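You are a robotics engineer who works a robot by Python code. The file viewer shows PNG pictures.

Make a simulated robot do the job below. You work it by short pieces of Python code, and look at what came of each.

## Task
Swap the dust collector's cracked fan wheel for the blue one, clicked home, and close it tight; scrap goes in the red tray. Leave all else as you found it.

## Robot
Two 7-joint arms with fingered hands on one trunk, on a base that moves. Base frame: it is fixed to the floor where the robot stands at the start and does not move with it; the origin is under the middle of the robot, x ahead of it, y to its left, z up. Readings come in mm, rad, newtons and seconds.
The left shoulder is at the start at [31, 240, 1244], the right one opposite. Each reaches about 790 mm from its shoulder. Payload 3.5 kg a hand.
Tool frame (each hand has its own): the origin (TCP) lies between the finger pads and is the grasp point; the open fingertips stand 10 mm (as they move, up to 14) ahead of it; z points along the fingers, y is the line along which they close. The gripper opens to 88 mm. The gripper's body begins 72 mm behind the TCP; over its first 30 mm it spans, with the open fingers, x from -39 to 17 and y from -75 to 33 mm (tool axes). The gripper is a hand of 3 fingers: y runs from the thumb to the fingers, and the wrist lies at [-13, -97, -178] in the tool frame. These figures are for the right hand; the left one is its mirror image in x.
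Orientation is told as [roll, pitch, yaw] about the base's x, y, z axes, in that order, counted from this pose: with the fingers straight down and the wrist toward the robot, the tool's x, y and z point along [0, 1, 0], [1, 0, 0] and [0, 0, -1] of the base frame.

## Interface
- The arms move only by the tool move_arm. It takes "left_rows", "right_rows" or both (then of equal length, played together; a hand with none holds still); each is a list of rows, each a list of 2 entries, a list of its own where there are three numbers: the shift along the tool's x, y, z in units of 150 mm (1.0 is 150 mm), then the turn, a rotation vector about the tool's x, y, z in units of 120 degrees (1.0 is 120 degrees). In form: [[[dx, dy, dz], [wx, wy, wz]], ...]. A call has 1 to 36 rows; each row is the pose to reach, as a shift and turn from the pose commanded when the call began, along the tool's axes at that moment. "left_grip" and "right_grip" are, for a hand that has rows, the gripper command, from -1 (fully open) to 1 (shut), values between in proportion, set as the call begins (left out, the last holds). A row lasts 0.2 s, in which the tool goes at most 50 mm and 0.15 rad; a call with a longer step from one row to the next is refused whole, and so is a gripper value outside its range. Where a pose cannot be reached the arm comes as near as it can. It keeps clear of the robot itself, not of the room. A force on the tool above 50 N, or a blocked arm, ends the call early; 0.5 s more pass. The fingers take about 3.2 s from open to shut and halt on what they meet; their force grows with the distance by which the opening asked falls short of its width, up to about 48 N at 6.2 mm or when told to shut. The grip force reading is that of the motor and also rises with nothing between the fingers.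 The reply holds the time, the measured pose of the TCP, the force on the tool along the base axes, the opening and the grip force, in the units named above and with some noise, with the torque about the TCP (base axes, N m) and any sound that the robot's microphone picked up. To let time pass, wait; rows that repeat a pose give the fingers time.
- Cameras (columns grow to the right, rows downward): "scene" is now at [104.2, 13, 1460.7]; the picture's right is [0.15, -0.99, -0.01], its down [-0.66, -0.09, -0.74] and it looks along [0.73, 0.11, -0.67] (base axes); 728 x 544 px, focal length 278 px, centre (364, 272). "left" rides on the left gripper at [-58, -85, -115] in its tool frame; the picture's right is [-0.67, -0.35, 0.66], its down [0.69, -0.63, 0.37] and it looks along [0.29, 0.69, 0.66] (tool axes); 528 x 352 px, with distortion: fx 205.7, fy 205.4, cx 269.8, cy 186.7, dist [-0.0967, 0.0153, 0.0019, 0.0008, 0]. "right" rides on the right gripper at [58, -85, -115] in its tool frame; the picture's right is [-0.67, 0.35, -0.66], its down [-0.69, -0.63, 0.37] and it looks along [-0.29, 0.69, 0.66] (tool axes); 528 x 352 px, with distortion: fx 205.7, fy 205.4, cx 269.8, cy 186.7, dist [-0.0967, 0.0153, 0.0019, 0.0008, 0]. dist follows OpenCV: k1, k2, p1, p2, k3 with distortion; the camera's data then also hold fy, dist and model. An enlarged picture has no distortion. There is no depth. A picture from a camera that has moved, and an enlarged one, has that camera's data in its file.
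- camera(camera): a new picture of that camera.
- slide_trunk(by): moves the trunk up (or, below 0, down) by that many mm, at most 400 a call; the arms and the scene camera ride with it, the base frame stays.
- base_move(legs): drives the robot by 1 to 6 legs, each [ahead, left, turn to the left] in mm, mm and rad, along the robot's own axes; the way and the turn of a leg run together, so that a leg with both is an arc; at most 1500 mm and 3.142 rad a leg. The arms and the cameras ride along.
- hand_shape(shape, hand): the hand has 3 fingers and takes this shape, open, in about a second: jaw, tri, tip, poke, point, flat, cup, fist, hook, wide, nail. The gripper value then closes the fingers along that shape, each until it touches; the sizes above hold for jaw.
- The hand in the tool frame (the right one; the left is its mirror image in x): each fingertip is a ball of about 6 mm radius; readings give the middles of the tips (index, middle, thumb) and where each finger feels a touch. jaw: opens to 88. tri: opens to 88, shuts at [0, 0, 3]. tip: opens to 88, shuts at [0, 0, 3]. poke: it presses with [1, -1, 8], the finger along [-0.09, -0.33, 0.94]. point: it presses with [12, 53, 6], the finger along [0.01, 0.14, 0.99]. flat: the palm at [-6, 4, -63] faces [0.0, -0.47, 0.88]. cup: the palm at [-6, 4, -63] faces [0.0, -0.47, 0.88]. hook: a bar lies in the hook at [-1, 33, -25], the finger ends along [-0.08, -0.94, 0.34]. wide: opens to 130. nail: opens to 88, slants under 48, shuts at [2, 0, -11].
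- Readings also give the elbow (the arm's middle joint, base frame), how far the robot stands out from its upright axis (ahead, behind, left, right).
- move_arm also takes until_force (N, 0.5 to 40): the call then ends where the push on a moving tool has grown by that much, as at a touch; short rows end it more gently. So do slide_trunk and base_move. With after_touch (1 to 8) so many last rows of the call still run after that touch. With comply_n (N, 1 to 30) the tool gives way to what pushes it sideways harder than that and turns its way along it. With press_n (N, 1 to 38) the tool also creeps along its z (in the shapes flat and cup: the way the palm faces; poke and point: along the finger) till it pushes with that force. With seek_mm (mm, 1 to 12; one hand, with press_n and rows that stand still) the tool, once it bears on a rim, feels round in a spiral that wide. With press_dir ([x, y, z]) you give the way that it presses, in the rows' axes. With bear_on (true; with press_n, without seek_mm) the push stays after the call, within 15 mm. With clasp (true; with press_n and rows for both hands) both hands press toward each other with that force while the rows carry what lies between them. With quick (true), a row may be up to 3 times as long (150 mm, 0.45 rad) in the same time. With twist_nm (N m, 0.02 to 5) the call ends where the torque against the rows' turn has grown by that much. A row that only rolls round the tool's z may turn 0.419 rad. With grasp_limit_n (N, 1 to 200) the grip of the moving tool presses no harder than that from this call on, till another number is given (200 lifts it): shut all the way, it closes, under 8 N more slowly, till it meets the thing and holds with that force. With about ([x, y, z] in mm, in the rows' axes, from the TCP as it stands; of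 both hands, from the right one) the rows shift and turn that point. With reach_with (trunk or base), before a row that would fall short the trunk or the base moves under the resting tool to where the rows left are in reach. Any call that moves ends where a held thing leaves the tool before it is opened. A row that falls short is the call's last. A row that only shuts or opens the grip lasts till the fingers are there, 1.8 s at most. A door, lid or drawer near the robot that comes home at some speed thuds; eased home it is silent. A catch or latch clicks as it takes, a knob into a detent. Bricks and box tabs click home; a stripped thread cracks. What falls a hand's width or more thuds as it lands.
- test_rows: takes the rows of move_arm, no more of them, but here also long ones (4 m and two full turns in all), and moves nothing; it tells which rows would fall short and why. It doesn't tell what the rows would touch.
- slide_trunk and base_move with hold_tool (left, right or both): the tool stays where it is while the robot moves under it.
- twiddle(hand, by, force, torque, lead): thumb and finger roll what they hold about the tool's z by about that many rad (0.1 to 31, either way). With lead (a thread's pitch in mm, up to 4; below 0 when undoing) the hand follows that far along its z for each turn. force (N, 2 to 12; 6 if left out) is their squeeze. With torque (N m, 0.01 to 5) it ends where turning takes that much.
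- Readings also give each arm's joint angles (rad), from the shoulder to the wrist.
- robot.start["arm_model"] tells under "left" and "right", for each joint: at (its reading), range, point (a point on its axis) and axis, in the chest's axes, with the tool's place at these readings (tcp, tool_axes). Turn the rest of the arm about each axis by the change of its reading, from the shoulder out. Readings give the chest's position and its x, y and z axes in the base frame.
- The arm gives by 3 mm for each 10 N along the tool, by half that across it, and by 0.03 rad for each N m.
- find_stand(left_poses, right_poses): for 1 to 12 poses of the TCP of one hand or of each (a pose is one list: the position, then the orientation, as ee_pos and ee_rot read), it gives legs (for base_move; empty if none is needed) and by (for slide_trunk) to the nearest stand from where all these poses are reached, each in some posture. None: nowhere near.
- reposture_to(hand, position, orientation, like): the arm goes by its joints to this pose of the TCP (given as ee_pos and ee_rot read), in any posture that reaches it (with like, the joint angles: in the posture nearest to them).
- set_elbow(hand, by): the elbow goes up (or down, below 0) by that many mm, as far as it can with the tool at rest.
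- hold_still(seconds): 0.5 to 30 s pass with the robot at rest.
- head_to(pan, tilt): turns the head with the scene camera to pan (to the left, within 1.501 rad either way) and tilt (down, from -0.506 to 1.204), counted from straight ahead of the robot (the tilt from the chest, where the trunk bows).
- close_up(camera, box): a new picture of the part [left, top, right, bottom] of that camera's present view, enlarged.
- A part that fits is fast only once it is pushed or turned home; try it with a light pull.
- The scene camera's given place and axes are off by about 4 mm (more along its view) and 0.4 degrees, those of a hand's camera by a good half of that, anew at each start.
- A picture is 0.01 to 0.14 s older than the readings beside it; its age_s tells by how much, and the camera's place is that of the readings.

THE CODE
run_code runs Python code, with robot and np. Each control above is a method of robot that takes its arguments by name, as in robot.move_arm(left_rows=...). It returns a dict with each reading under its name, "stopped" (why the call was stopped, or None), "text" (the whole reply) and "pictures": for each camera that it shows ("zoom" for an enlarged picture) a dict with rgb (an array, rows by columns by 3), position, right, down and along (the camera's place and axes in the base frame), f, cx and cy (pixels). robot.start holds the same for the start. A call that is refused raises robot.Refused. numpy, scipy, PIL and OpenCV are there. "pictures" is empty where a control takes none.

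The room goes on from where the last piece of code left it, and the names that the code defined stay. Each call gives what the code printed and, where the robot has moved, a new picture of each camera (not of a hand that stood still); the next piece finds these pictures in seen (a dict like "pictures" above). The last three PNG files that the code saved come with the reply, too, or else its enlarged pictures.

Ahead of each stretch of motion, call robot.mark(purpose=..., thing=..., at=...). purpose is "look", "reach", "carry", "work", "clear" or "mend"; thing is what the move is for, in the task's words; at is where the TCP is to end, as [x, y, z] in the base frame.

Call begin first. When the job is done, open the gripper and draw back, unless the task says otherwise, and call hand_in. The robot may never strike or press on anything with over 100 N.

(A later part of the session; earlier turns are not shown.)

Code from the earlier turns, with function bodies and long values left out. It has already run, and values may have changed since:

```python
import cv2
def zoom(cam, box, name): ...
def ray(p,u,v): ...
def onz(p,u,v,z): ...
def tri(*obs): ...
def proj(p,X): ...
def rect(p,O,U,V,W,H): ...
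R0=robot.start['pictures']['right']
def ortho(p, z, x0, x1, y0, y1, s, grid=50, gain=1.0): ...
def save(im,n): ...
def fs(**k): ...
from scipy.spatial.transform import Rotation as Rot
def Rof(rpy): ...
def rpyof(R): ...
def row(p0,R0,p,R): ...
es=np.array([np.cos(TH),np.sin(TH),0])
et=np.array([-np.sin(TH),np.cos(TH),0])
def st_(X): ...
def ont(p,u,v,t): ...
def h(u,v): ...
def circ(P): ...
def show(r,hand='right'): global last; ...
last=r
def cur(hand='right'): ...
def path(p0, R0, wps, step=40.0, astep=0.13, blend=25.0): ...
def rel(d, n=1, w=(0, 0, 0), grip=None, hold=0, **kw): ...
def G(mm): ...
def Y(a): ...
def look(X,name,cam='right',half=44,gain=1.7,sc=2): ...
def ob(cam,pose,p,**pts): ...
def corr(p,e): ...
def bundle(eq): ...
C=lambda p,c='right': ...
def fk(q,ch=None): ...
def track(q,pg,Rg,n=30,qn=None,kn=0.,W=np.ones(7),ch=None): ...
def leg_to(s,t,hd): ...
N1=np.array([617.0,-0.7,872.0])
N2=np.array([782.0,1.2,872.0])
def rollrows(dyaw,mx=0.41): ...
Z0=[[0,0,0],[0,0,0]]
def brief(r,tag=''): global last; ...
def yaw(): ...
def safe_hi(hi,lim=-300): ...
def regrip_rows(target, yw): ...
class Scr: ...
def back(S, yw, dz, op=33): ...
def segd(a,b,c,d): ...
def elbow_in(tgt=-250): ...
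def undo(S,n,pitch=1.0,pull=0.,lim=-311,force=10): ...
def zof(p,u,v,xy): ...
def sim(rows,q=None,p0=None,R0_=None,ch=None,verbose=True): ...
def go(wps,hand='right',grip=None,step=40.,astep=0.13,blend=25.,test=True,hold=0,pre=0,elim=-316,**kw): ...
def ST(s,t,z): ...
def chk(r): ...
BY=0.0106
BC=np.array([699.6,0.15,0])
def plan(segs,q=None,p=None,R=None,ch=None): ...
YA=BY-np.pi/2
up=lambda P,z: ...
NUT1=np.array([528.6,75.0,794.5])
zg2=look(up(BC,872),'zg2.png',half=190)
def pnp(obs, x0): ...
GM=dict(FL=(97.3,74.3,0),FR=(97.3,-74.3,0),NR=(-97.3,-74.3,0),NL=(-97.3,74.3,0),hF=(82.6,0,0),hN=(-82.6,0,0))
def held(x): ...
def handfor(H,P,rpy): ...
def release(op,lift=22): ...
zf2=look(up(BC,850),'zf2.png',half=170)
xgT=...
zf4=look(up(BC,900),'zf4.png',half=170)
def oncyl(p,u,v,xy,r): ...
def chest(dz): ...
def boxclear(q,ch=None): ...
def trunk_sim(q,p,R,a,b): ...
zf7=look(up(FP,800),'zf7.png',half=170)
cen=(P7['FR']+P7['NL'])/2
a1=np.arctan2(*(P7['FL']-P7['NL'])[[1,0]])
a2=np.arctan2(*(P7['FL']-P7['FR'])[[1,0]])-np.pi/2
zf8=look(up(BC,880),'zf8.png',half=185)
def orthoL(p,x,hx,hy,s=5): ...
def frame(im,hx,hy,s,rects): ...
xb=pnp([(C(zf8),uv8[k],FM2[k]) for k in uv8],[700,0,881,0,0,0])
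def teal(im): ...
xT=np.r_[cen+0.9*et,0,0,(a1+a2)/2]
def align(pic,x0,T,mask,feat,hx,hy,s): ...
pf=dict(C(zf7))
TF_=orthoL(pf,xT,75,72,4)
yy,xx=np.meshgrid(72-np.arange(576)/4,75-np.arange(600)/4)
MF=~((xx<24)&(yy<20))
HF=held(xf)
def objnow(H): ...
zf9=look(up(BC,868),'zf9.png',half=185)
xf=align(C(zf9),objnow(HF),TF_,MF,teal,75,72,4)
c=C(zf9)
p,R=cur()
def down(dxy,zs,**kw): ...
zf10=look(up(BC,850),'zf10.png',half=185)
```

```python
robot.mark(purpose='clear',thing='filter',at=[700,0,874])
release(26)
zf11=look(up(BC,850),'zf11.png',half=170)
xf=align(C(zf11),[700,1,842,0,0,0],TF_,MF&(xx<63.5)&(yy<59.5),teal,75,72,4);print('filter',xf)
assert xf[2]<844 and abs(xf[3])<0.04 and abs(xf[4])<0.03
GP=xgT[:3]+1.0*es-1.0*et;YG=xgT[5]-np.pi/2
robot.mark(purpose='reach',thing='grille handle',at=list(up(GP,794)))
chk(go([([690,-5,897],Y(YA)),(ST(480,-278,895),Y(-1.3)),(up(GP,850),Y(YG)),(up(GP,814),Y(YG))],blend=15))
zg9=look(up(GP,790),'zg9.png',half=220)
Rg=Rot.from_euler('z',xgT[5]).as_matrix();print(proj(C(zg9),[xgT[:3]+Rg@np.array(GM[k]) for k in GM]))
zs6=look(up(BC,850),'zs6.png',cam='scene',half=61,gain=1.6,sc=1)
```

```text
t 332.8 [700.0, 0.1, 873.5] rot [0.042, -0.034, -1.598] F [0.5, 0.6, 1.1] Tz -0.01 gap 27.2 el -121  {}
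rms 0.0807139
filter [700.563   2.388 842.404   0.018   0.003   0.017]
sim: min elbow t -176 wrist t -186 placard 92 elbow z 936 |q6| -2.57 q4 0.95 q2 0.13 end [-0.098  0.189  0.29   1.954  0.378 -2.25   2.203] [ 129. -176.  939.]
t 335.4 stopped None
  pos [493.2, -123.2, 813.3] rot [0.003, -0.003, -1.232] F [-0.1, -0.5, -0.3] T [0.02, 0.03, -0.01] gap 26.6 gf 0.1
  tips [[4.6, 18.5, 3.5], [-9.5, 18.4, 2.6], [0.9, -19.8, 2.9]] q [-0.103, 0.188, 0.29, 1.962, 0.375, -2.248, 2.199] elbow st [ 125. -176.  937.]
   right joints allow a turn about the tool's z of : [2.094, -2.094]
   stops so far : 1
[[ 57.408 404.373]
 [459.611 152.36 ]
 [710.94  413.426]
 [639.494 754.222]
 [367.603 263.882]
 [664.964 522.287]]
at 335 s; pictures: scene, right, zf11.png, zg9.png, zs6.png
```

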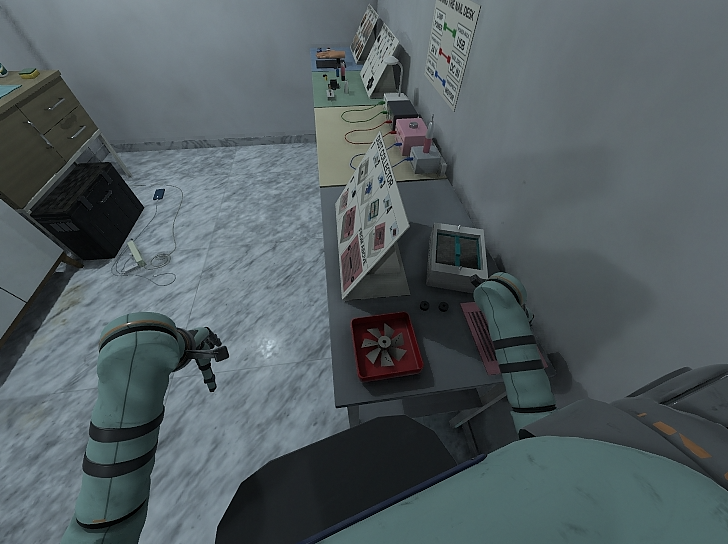

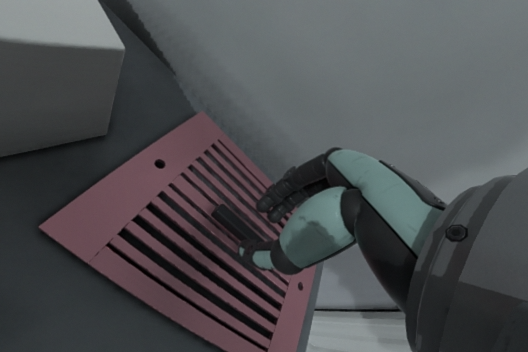

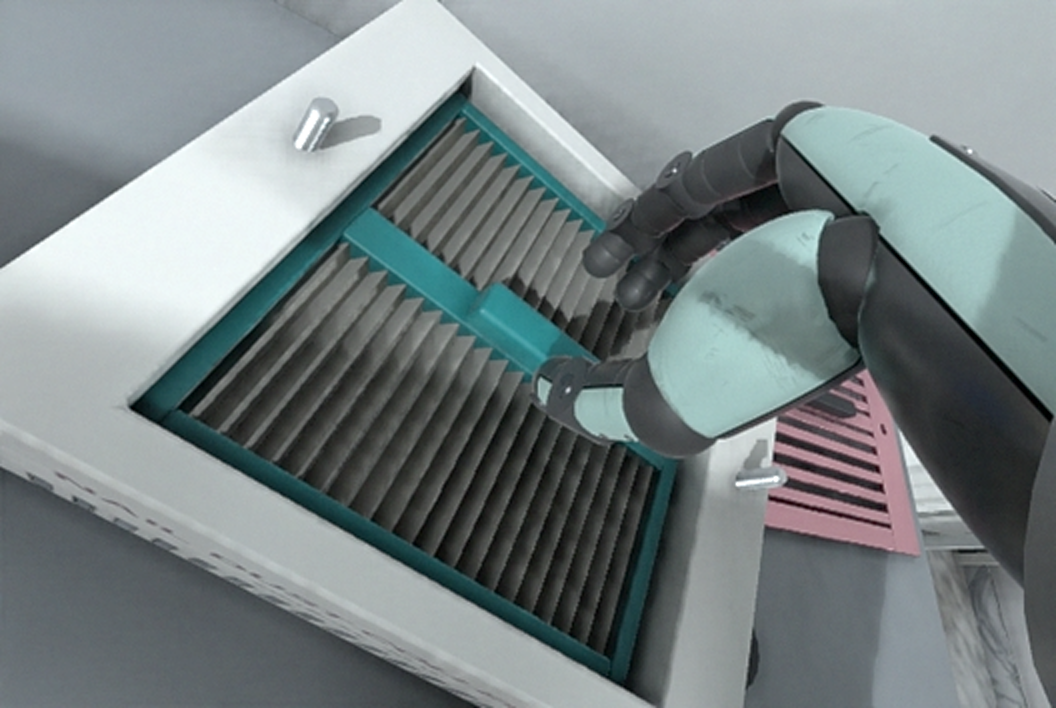

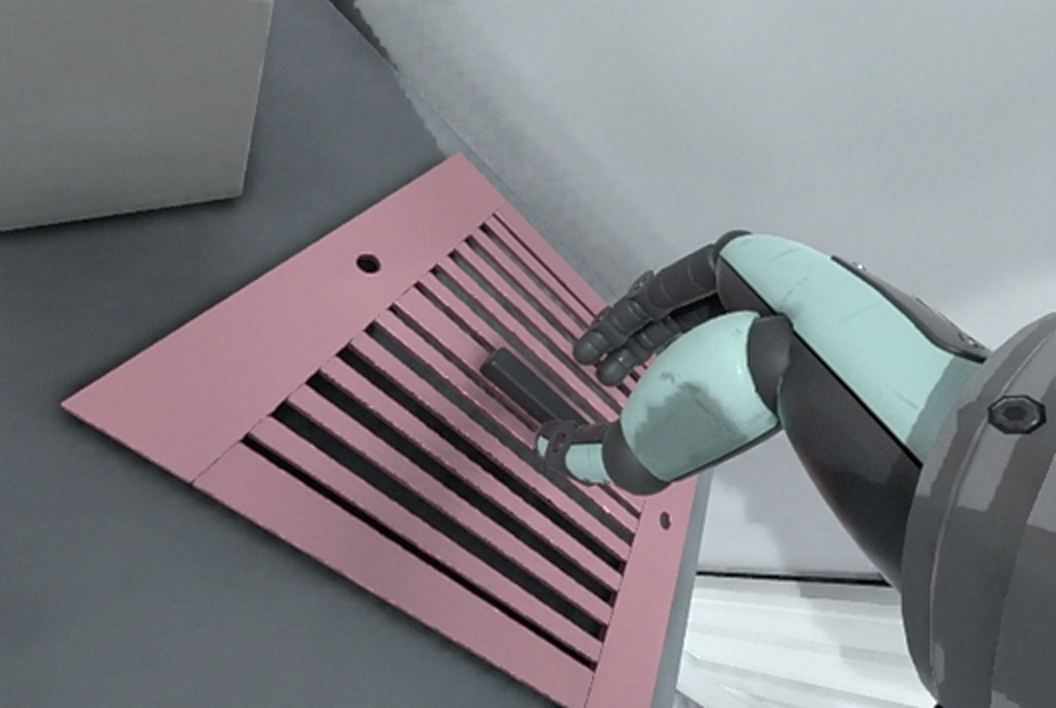

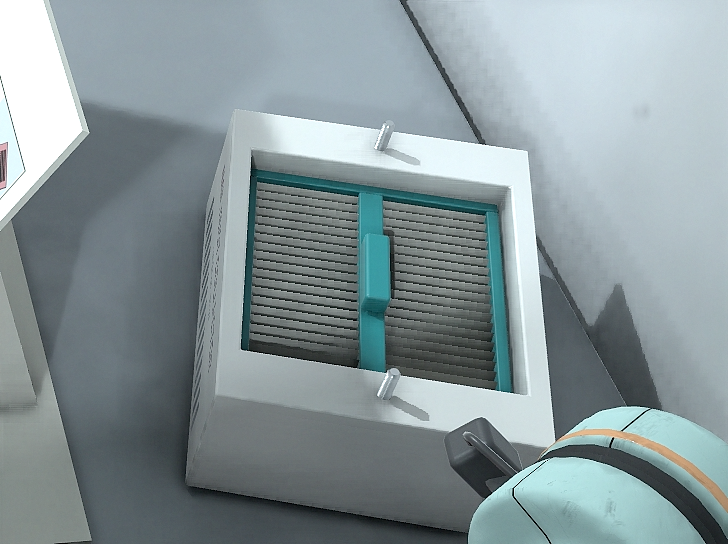

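```python
chk(go([(up(GP,794.0),Y(YG))],step=12))
show(robot.move_arm(right_rows=[Z0,Z0],right_grip=1,grasp_limit_n=14))
assert last.get('right_touch') and last['right_touch'][2] is not None
HG=held(np.r_[xgT[:3],0,0,xgT[5]])
robot.mark(purpose='carry',thing='grille',at=[700,0.5,868])
chk(go([(up(GP,830),Y(YG)),(up(GP,908)+8*et,Y(YG))],step=28))
zg10=look(cur()[0],'zg10.png',half=220)
x=objnow(HG);print(x,proj(C(zg10),[x[:3]+Rot.from_euler('xyz',x[3:]).apply(GM[k]) for k in GM]))
```

```text
sim: min elbow t -182 wrist t -186 placard 221 elbow z 940 |q6| -2.22 q4 1.88 q2 0.20 end [-0.105  0.214  0.255  1.881  0.353 -2.169  2.22 ] [ 125. -182.  942.]
t 336.3 stopped None
  pos [493.2, -125.0, 795.6] rot [-0.002, 0.008, -1.232] F [-0.3, 0.0, -0.6] T [0.0, 0.0, -0.01] gap 26.6 gf 0.1
  tips [[4.6, 18.5, 3.5], [-9.5, 18.4, 2.6], [0.9, -19.8, 2.9]] q [-0.117, 0.232, 0.246, 1.904, 0.396, -2.196, 2.244] elbow st [ 123. -191.  940.]
   right joints allow a turn about the tool's z of : [1.92, -6.283]
   stops so far : 1
t 338.0 stopped None
  pos [493.3, -125.1, 795.6] rot [0.0, 0.008, -1.232] F [-0.6, 0.0, -0.7] T [-0.02, -0.02, -0.02] gap 5.7 gf 13.4
  tips [[5.8, 6.2, 2.9], [-8.6, 6.8, 3.2], [0.1, -11.0, 1.1]] q [-0.119, 0.232, 0.246, 1.904, 0.396, -2.196, 2.244] elbow st [ 123. -191.  940.]
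   left_mean force : [0.02, 0.08, 0.03]
   right_mean force : [0.24, -0.4, 0.31]
   right_touch : [[5.8, 3.6, 3.2], [-9.4, 2.6, 3.0], [0.8, -6.9, 2.1]]
   right joints allow a turn about the tool's z of : [1.92, -6.283]
   stops so far : 1
sim: min elbow t -184 wrist t -187 placard 210 elbow z 934 |q6| -2.65 q4 1.93 q2 0.07 end [ 0.07   0.074  0.451  2.186  0.472 -2.648  2.136] [ 171. -135.  934.]
t 339.8 stopped None
  pos [491.8, -115.8, 906.6] rot [-0.002, -0.002, -1.241] F [0.3, -0.4, -2.6] T [0.0, 0.0, 0.02] gap 5.4 gf 13.6
  tips [[5.8, 6.2, 2.9], [-8.6, 6.8, 3.2], [0.1, -11.0, 1.1]] q [0.075, 0.061, 0.456, 2.189, 0.445, -2.635, 2.119] elbow st [ 172. -131.  938.]
   right_touch : [[5.0, 3.1, 3.6], [-9.7, 2.8, 2.8], [1.2, -6.5, 2.3]]
   right joints allow a turn about the tool's z of : [2.094, -6.283]
   stops so far : 1
[ 490.731 -114.572  895.462   -0.01     0.002    0.326] [[-12.732 379.615]
 [428.46  120.882]
 [690.328 404.144]
 [630.487 770.541]
 [333.669 234.712]
 [648.403 518.717]]
at 340 s; pictures: scene, right, zg10.png
```

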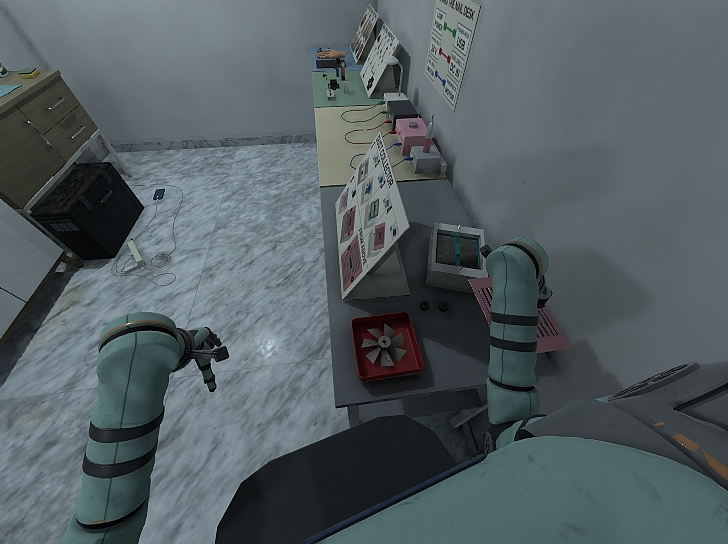

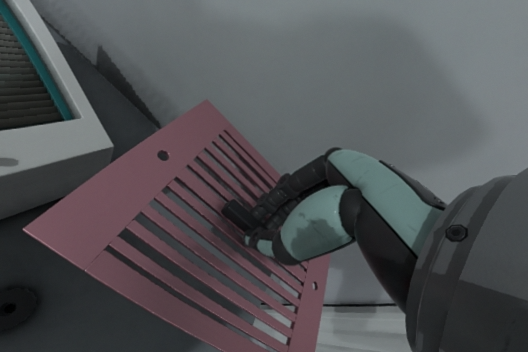

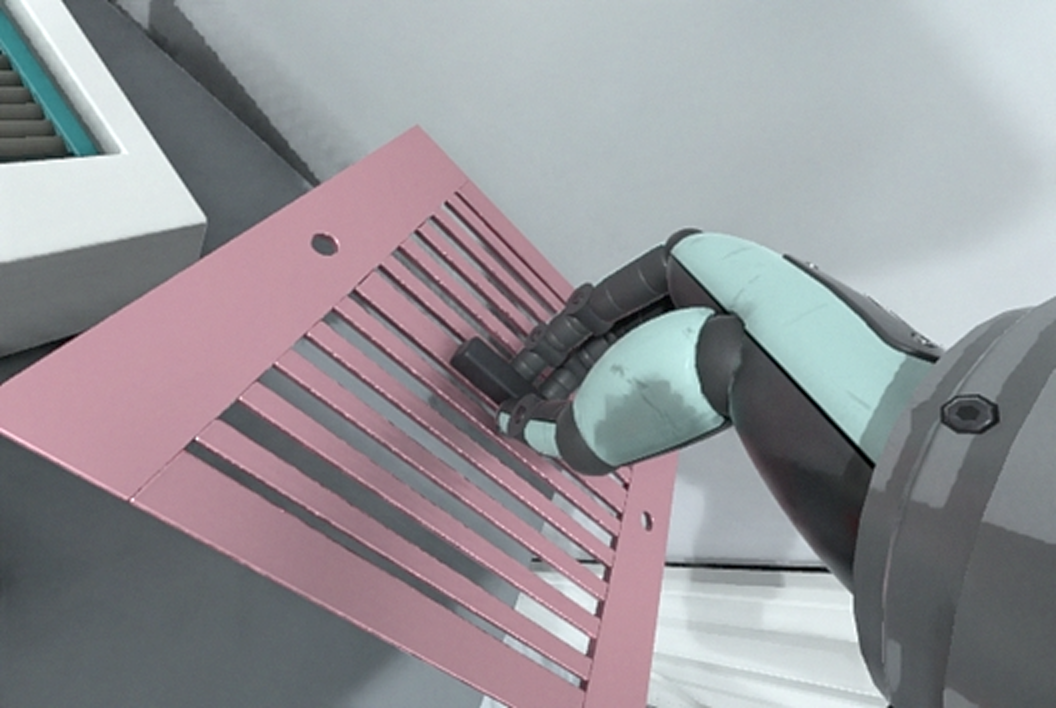

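```python
c=C(zg9)
x9=pnp([(c,(60,404),GM['FL']),(c,(460,152),GM['FR']),(c,(368,264),GM['hF']),(c,(665,521),GM['hN'])],xgT);print(x9)
for k,uv in dict(jFL=(192,482),jFR=(503,203)).items(): GM[k]=tuple(Rot.from_euler('z',-x9[5]).apply(onz(c,*uv,784.5)-up(x9,784.5)));print(k,GM[k])
c=C(zg10)
xg=pnp([(c,(131,500),GM['jFL']),(c,(417,124),GM['FR']),(c,(324,243),GM['hF']),(c,(646,521),GM['hN']),(c,(466,181),GM['jFR'])],objnow(HG));print(xg)
HG=held(xg)
GT=np.array([699.8,1.2,0])
chk(go([handfor(HG,ST(540,-250,899),[0,0,0.17]),handfor(HG,up(GT,897),[0,0,BY]),handfor(HG,up(GT,882),[0,0,BY])],step=28,blend=8,hold=1))
zg11=look(cur()[0]+[25,10,-10],'zg11.png',half=240)
zg11a=look(up(N2,877),'zg11a.png',half=44);zg11b=look(up(N1,877),'zg11b.png',half=44)
```

```text
res [ 0.1  0.1 -0.2 -0.   0.  -0.3 -0.   0.2]
[ 492.355 -124.16   784.254   -0.004    0.001    0.336]
jFL (np.float64(67.33605299190435), np.float64(74.13068514637672), np.float64(0.0))
jFR (np.float64(68.1494817471936), np.float64(-71.20516568670898), np.float64(0.0))
res [-0.4 -0.1  0.5 -0.   0.8  0.6  0.  -0.3 -0.8 -0.3]
[ 489.134 -112.157  895.107    0.019   -0.014    0.355]
sim: min elbow t -129 wrist t -174 placard 96 elbow z 936 |q6| -2.66 q4 0.77 q2 0.06 end [ 0.893  0.336  0.415  0.773  0.203 -2.319  2.592] [ 399. -121. 1073.]
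t 342.6 stopped None
  pos [700.5, -2.9, 893.9] rot [-0.019, -0.022, -1.588] F [0.8, 1.2, -1.6] T [0.02, 0.02, 0.0] gap 5.4 gf 13.8
  tips [[7.4, 5.4, 2.6], [-8.6, 6.8, 3.2], [0.1, -11.0, 1.1]] q [0.881, 0.326, 0.433, 0.813, 0.199, -2.346, 2.588] elbow st [ 395. -120. 1070.]
   right_touch : [[6.9, 2.6, 3.4], [-8.6, 2.7, 3.4], [1.8, -7.5, 2.1]]
   right joints allow a turn about the tool's z of : [0.175, -3.316]
   stops so far : 1
at 343 s; pictures: scene, right, zg11.png, zg11a.png, zg11b.png
```

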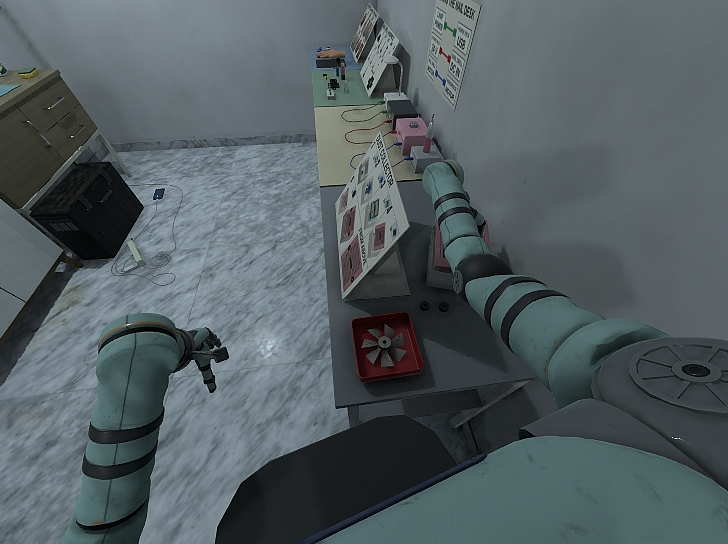

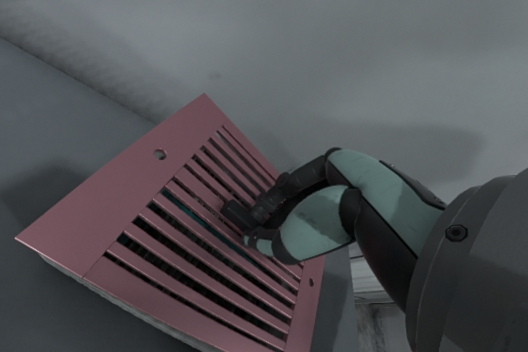

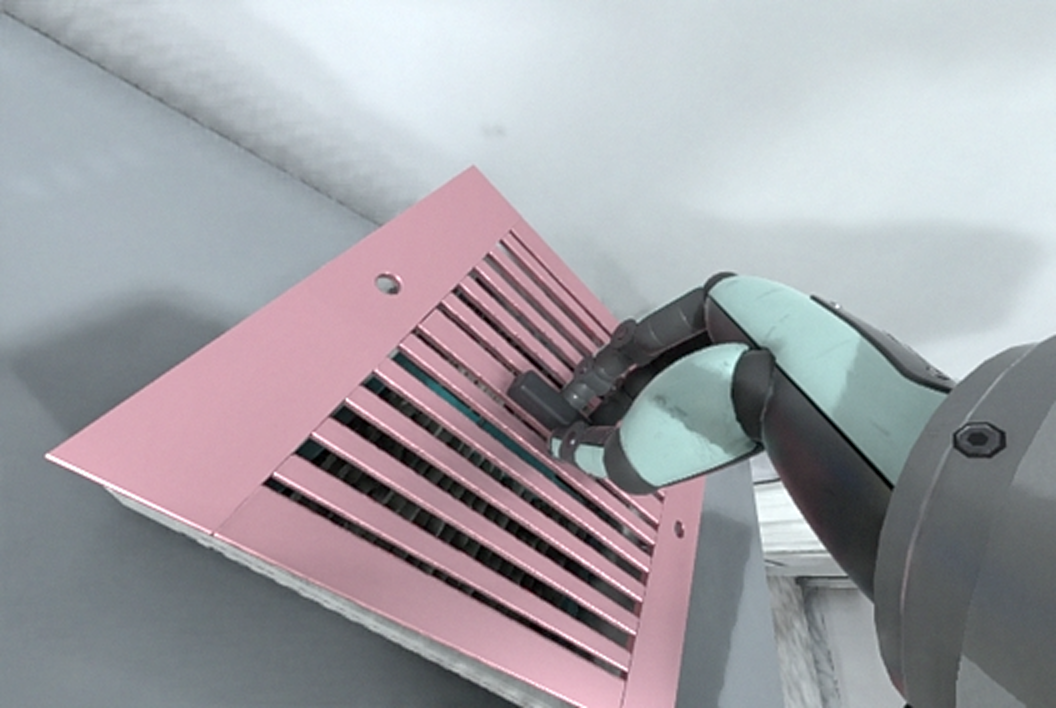

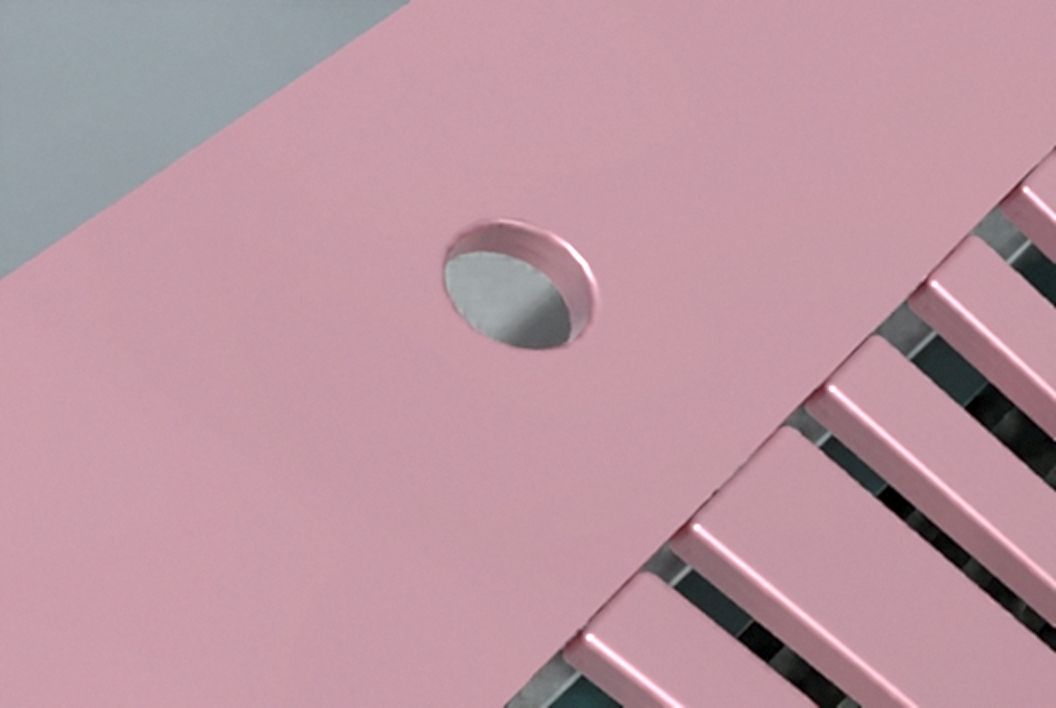

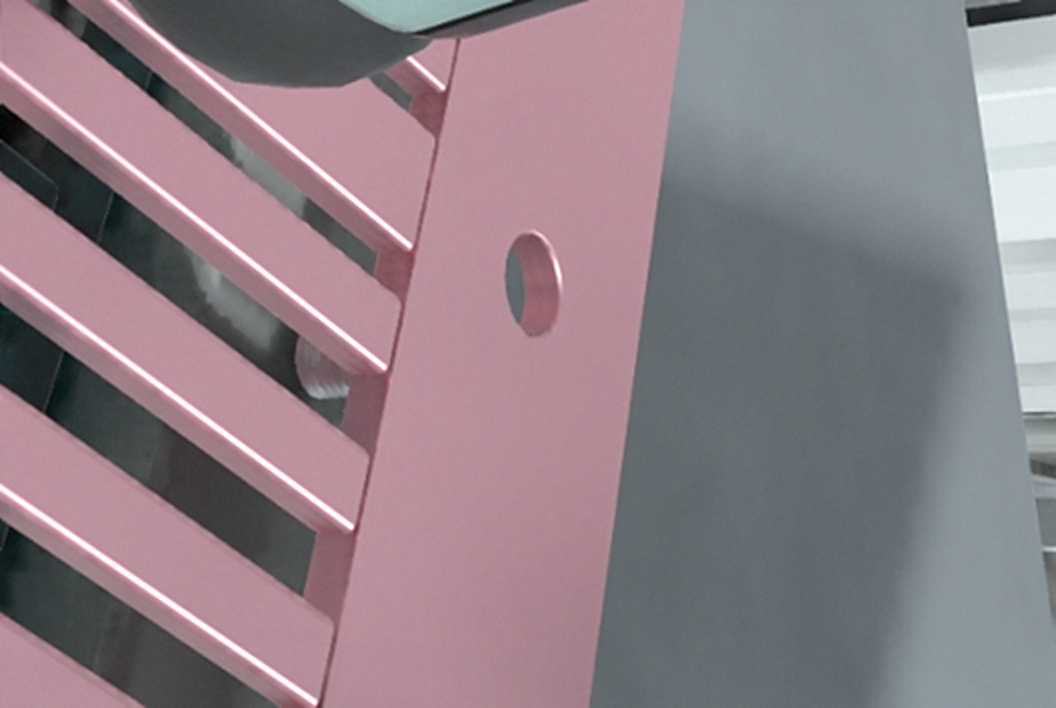

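```python
c=C(zg11)
xg=pnp([(c,(45,456),GM['FL']),(c,(212,534),GM['jFL']),(c,(472,164),GM['FR']),(C(zg11a),(521,284),GM['hF']),(C(zg11b),(533,283),GM['hN'])],objnow(HG));print(xg,objnow(HG))
for k in ('hF','hN'):print(k,xg[:3]+Rot.from_euler('xyz',xg[3:]).apply(GM[k]))
print('studs as seen from this side',onz(C(zf11),327,104,872),onz(C(zf11),783,475,872),onz(C(zf10),322,95,872),onz(C(zf10),761,484,872))
c=C(zg2)
print('seated before',pnp([(c,(111,464),GM['jFL']),(c,(428,64),GM['FR']),(c,(321,199),GM['hF']),(c,(667,497),GM['hN']),(c,(486,123),GM['jFR'])],[700,0,859,0,0,0]))
print('stud foot',proj(C(zg11b),[617.2,0.8,856]))
```

```text
res [-0.1  0.1  2.6  0.4  1.7  0.9 -0.9 -0.5  0.   0.4]
[702.107  -0.264 883.782  -0.021  -0.04    0.05 ] [699.033   1.206 882.348  -0.001   0.003   0.008]
hF [784.538   3.841 887.098]
hN [619.675  -4.369 880.466]
studs as seen from this side [781.682   2.364 872.   ] [616.636   0.155 872.   ] [783.113   3.237 872.   ] [617.996   2.421 872.   ]
res [ 1.2 -0.3  2.5 -1.9 -0.7  0.3  0.5  2.2 -4.7 -0. ]
seated before [698.977   1.919 858.319  -0.017  -0.007   0.012]
stud foot [[316.661 371.575]]
at 343 s; pictures: none, as the robot has not moved
```

```python
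def campose_hand(pic):
    # tool pose as implied by the picture's own reading
    M=np.array([pic['right'],pic['down'],pic['along']]).T
    R=M@CAMR.T;return np.array(pic['position'])-R@CAMP,R
p_,R_=np.array(robot.start['right_ee_pos']),Rof(robot.start['right_ee_rot'])
CAMR=R_.T@np.array([R0['right'],R0['down'],R0['along']]).T;CAMP=R_.T@(R0['position']-p_);print(CAMP)
ph,Rh=campose_hand(zg11);print(ph,rpyof(Rh),cur()[0])
def held2(x,pic):
    p,R=campose_hand(pic);Ro=Rot.from_euler('xyz',x[3:]).as_matrix();return R.T@(x[:3]-p),R.T@Ro
GT=np.array([699.8,1.7,0])
HG=held(xg)
chk(go([handfor(HG,up(GT,878),[-0.005,0,BY])],step=5,hold=1))
def grille_pics():
    return look(cur()[0]+[25,10,-10],'zg11.png',half=240),look(up(N2,875),'zg11a.png',half=44),look(up(N1,875),'zg11b.png',half=44)
zg12,zg12a,zg12b=grille_pics()
```

```text
[  58.616  -84.616 -115.857]
[701.768  -1.795 893.862] [-0.017 -0.021 -1.589] [700.5  -2.9 893.9]
sim: min elbow t -120 wrist t -144 placard 96 elbow z 1076 |q6| -2.33 q4 0.68 q2 0.34 end [ 0.934  0.348  0.452  0.68   0.203 -2.324  2.622] [ 408. -120. 1084.]
t 343.3 stopped None
  pos [698.8, -1.3, 889.2] rot [-0.06, -0.008, -1.623] F [0.7, 0.8, -1.5] T [0.0, -0.02, 0.0] gap 5.4 gf 14.0
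  tips [[7.4, 5.4, 2.6], [-8.6, 6.8, 3.2], [0.1, -11.0, 1.1]] q [0.922, 0.344, 0.459, 0.716, 0.206, -2.339, 2.611] elbow st [ 403. -119. 1082.]
   right_touch : [[7.3, 1.4, 3.0], [-8.8, 2.7, 3.2], [1.4, -8.5, 2.5]]
   right joints allow a turn about the tool's z of : [0.175, -3.316]
   stops so far : 1
at 343 s; pictures: scene, right, zg11.png, zg11a.png, zg11b.png
```

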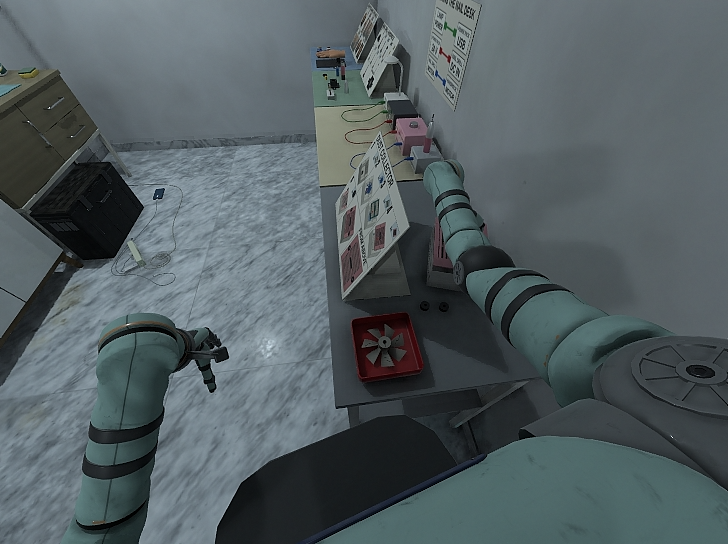

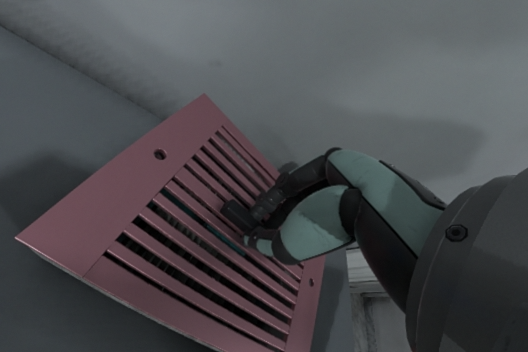

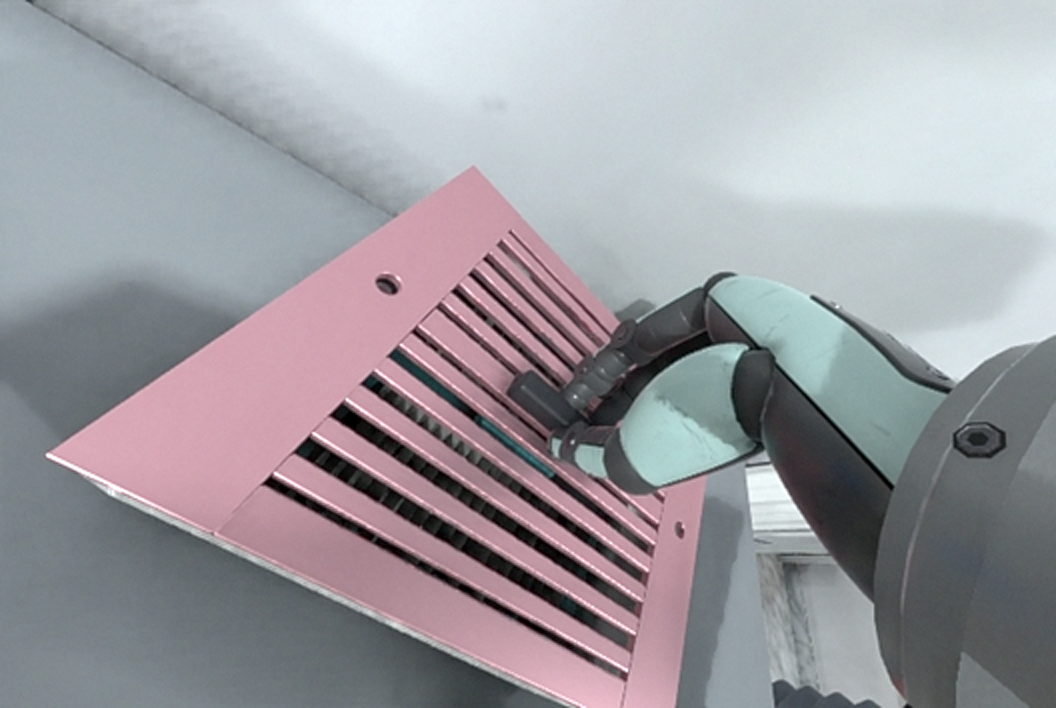

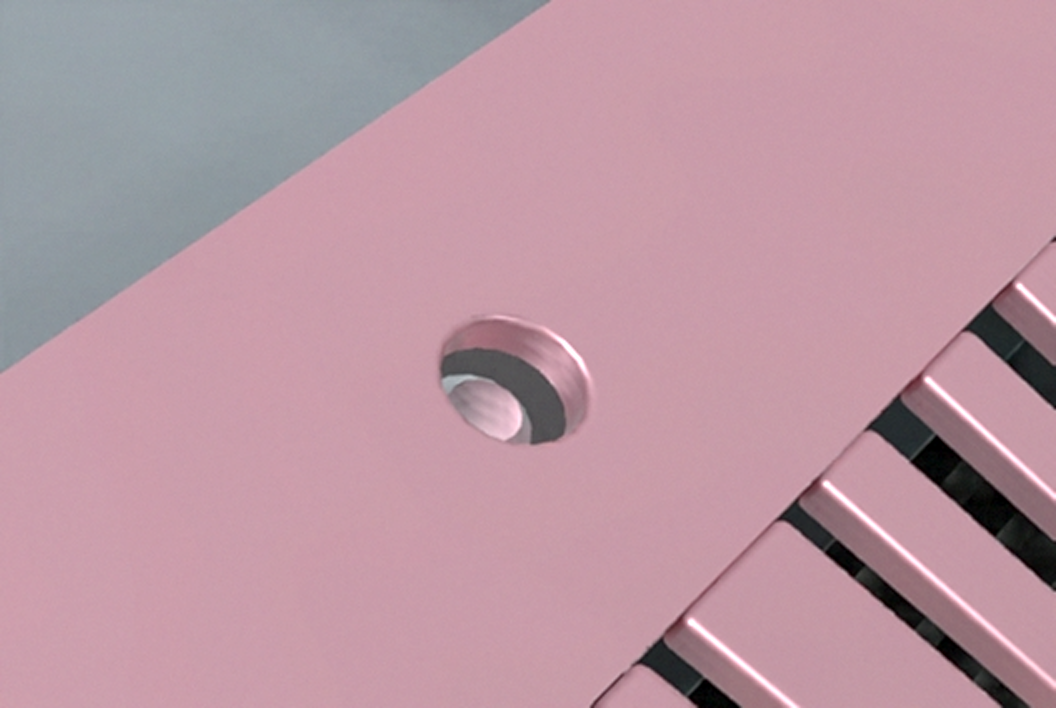

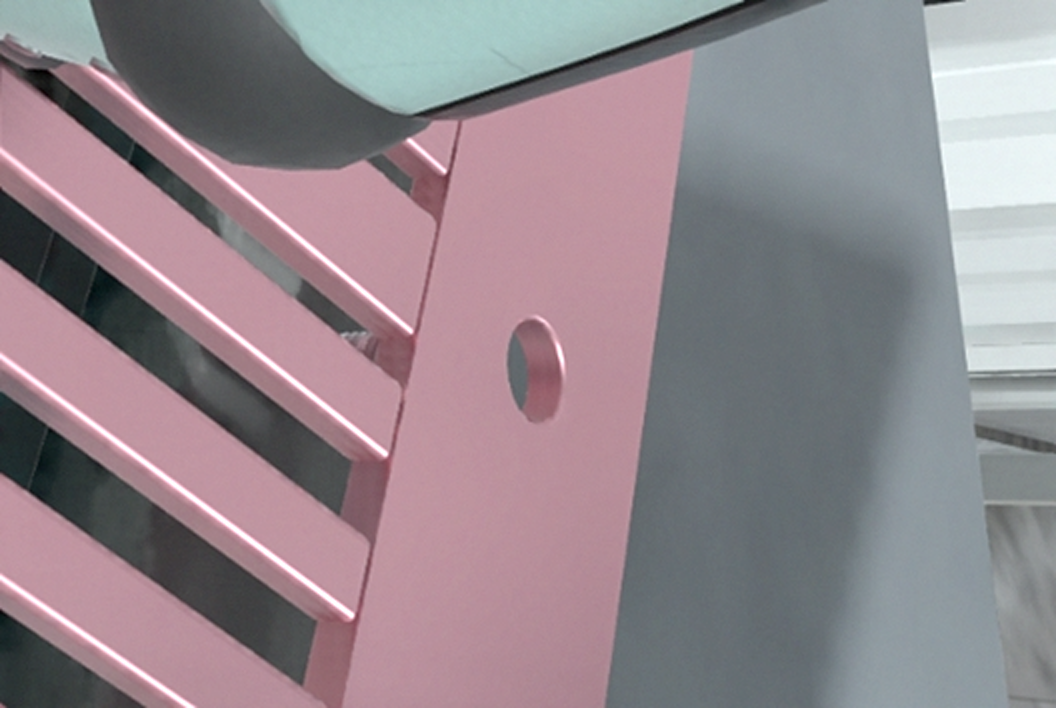

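```python
c=C(zg12)
xg=pnp([(c,(46,455),GM['FL']),(c,(213,534),GM['jFL']),(c,(473,165),GM['FR']),(C(zg12a),(516,379),GM['hF']),(C(zg12b),(536,369),GM['hN'])],objnow(HG));print(xg,objnow(HG))
hh={k:xg[:3]+Rot.from_euler('xyz',xg[3:]).apply(GM[k]) for k in ('hF','hN')};print(hh)
sF=onz(C(zg12a),486,411,872);print('far stud',sF,'near stud est',sF+N1-N2, 'near foot px',proj(C(zg12b),[sF+N1-N2-[0,0,12],sF+N1-N2-[0,0,12]+[1.6,-2.5,0]]))
```

```text
res [-0.4  0.3  1.5 -0.4  0.9  0.3 -0.4 -0.2  0.   0.2]
[699.417   2.422 877.363  -0.004   0.004   0.015] [700.092   1.44  879.065  -0.005  -0.      0.014]
{'hF': array([782.007,   3.659, 877.057]), 'hN': array([616.827,   1.184, 877.669])}
far stud [782.188   3.362 872.   ] near stud est [616.971   1.639 872.   ] near foot px [[365.493 378.224]
 [360.9   340.779]]
at 343 s; pictures: none, as the robot has not moved
```

```python
HG=held(xg)
down([0.1,0.1],[2,4,6,9,12,15,17,19,21,23],until_force=4)
print(objnow(HG))
zg13,zg13a,zg13b=look(cur()[0]+[25,10,-10],'zg11.png',half=240),look(up(N2,865),'zg11a.png',half=44),look(up(N1,865),'zg11b.png',half=44)
```

```text
t 345.9 stopped stopped in row 10 (right hand): the force on the tool changed by as much as was asked; the commanded pose now lies on the row's line, as far along as the tool got
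  pos [699.7, -2.0, 869.2] rot [-0.057, -0.004, -1.619] F [0.9, 0.5, -0.3] T [0.02, -0.03, 0.03] gap 5.8 gf 14.2
  tips [[7.4, 5.4, 2.6], [-8.6, 6.8, 3.2], [1.7, -11.5, 2.2]] q [0.93, 0.363, 0.421, 0.62, 0.19, -2.236, 2.602] elbow st [ 408. -123. 1083.]
   right_touch : [[8.5, 1.9, 3.1], [-9.5, 2.5, 3.5], [1.9, -7.8, 2.0]]
   right joints allow a turn about the tool's z of : [0.0, -3.142]
   stops so far : 1
   stopped in row 10 (right hand) : the force on the tool changed by as much as was asked; the commanded pose now lies on the row's line, as far along as the tool got
[700.34    1.77  857.379  -0.001   0.      0.019]
at 346 s; pictures: scene, right, zg11.png, zg11a.png, zg11b.png
```

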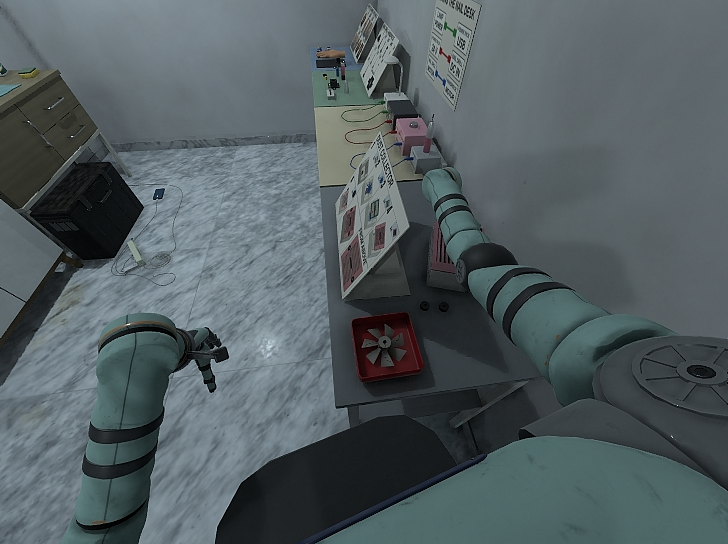

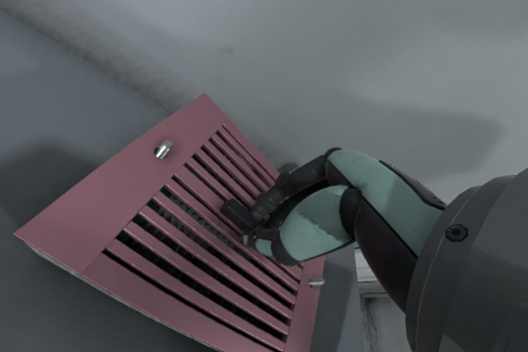

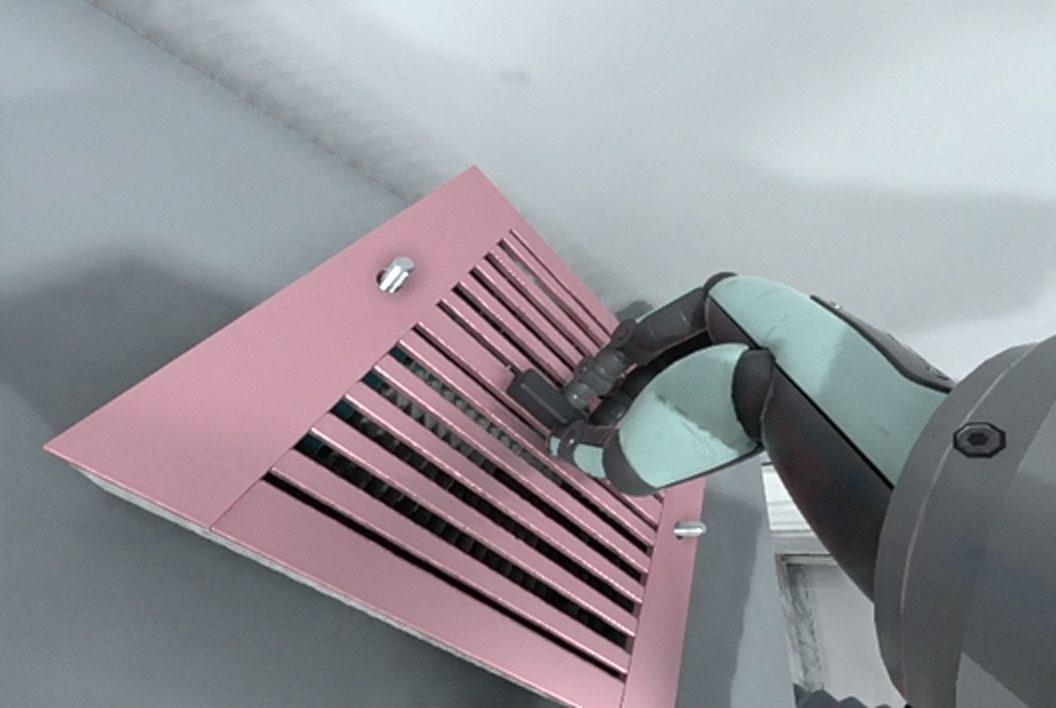

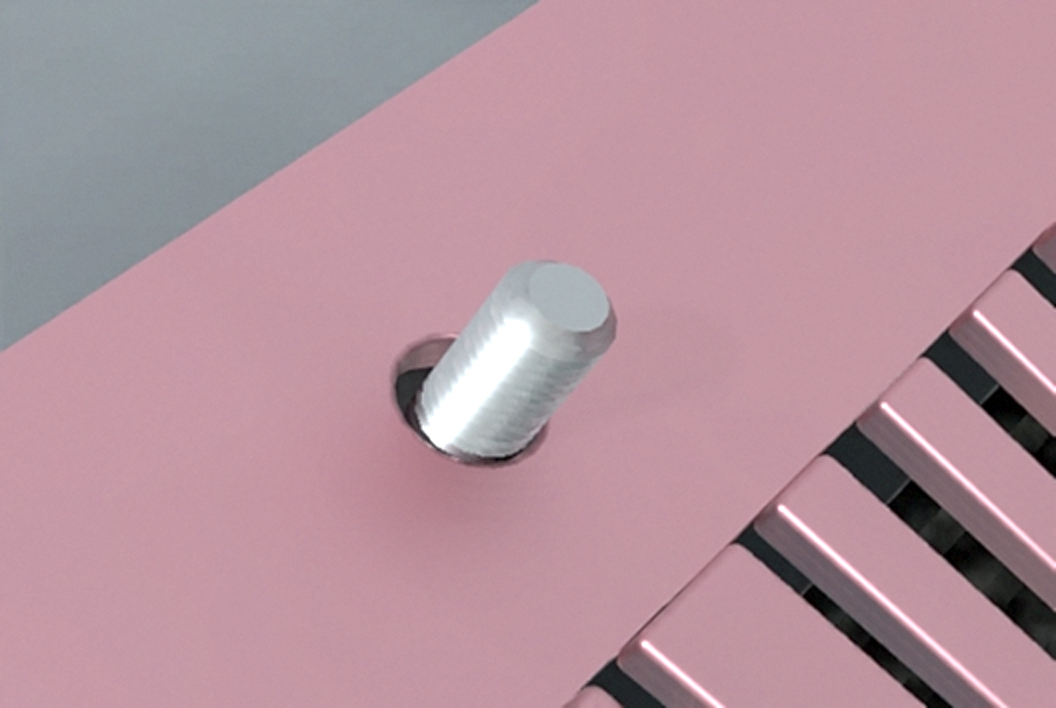

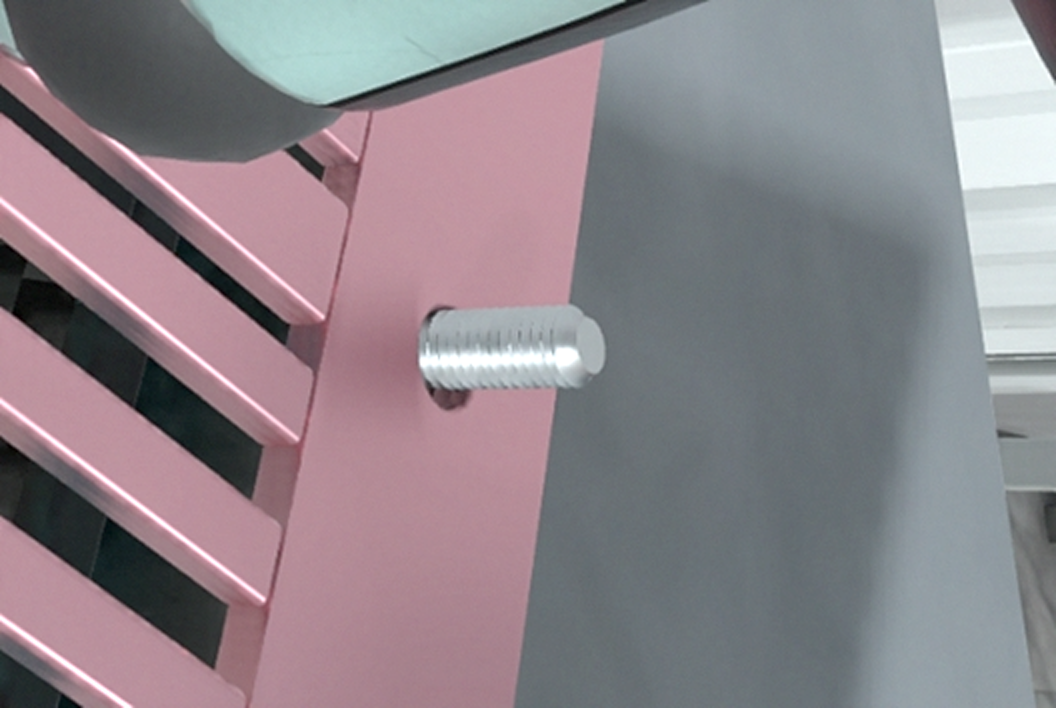

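```python
robot.mark(purpose='clear',thing='grille',at=[700,-2,895])
release(26,26)
robot.mark(purpose='reach',thing='near thumb nut',at=list(up(NUT1,791)))
chk(show(robot.hand_shape(shape='tip',hand='right')))
chk(go([(np.array([620,5,903]),Y(-0.85)),(up(NUT1,893)+[5,-22,0],Y(-0.25)),(up(NUT1,840),Y(0.0)),(up(NUT1,812),Y(0.1))],grip=G(40),blend=15,astep=0.145))
zq4=look(NUT1+[0,0,5],'zq4.png',half=55,gain=2.2);print(proj(C(zq4),NUT1))
```

```text
t 347.9 [700.4, -1.8, 894.9] rot [-0.057, -0.004, -1.619] F [0.7, 0.2, -0.1] Tz 0.03 gap 26.9 el -121  {}
t 348.8 stopped None
  pos [700.6, -1.9, 894.4] rot [-0.057, -0.004, -1.619] F [-0.1, 0.6, 0.8] T [0.01, 0.03, -0.04] gap 83.8 gf 0.0
  tips [[0.0, 45.5, 3.8], [-8.3, -4.0, -35.3], [0.0, -50.4, 0.9]] q [0.927, 0.34, 0.476, 0.73, 0.195, -2.353, 2.604] elbow st [ 408. -121. 1080.]
   stops so far : 1
sim: min elbow t -261 wrist t -141 placard 85 elbow z 953 |q6| -2.41 q4 0.85 q2 0.24 end [ 0.034  0.593 -0.291  1.935  0.499 -1.546  1.401] [ 191. -261.  979.]
t 352.9 stopped None
  pos [527.7, 75.6, 811.0] rot [-0.005, 0.0, 0.098] F [-0.5, 0.2, 0.0] T [0.0, 0.01, -0.03] gap 40.6 gf 0.1
  tips [[0.4, 26.3, 3.5], [-7.7, -3.0, -39.0], [-0.4, -27.0, 2.3]] q [0.033, 0.59, -0.293, 1.941, 0.497, -1.56, 1.408] elbow st [ 189. -261.  978.]
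   right joints allow a turn about the tool's z of : [1.571, -5.236]
   stops so far : 1
[[491.206 363.902]]
at 353 s; pictures: scene, right, zq4.png
```

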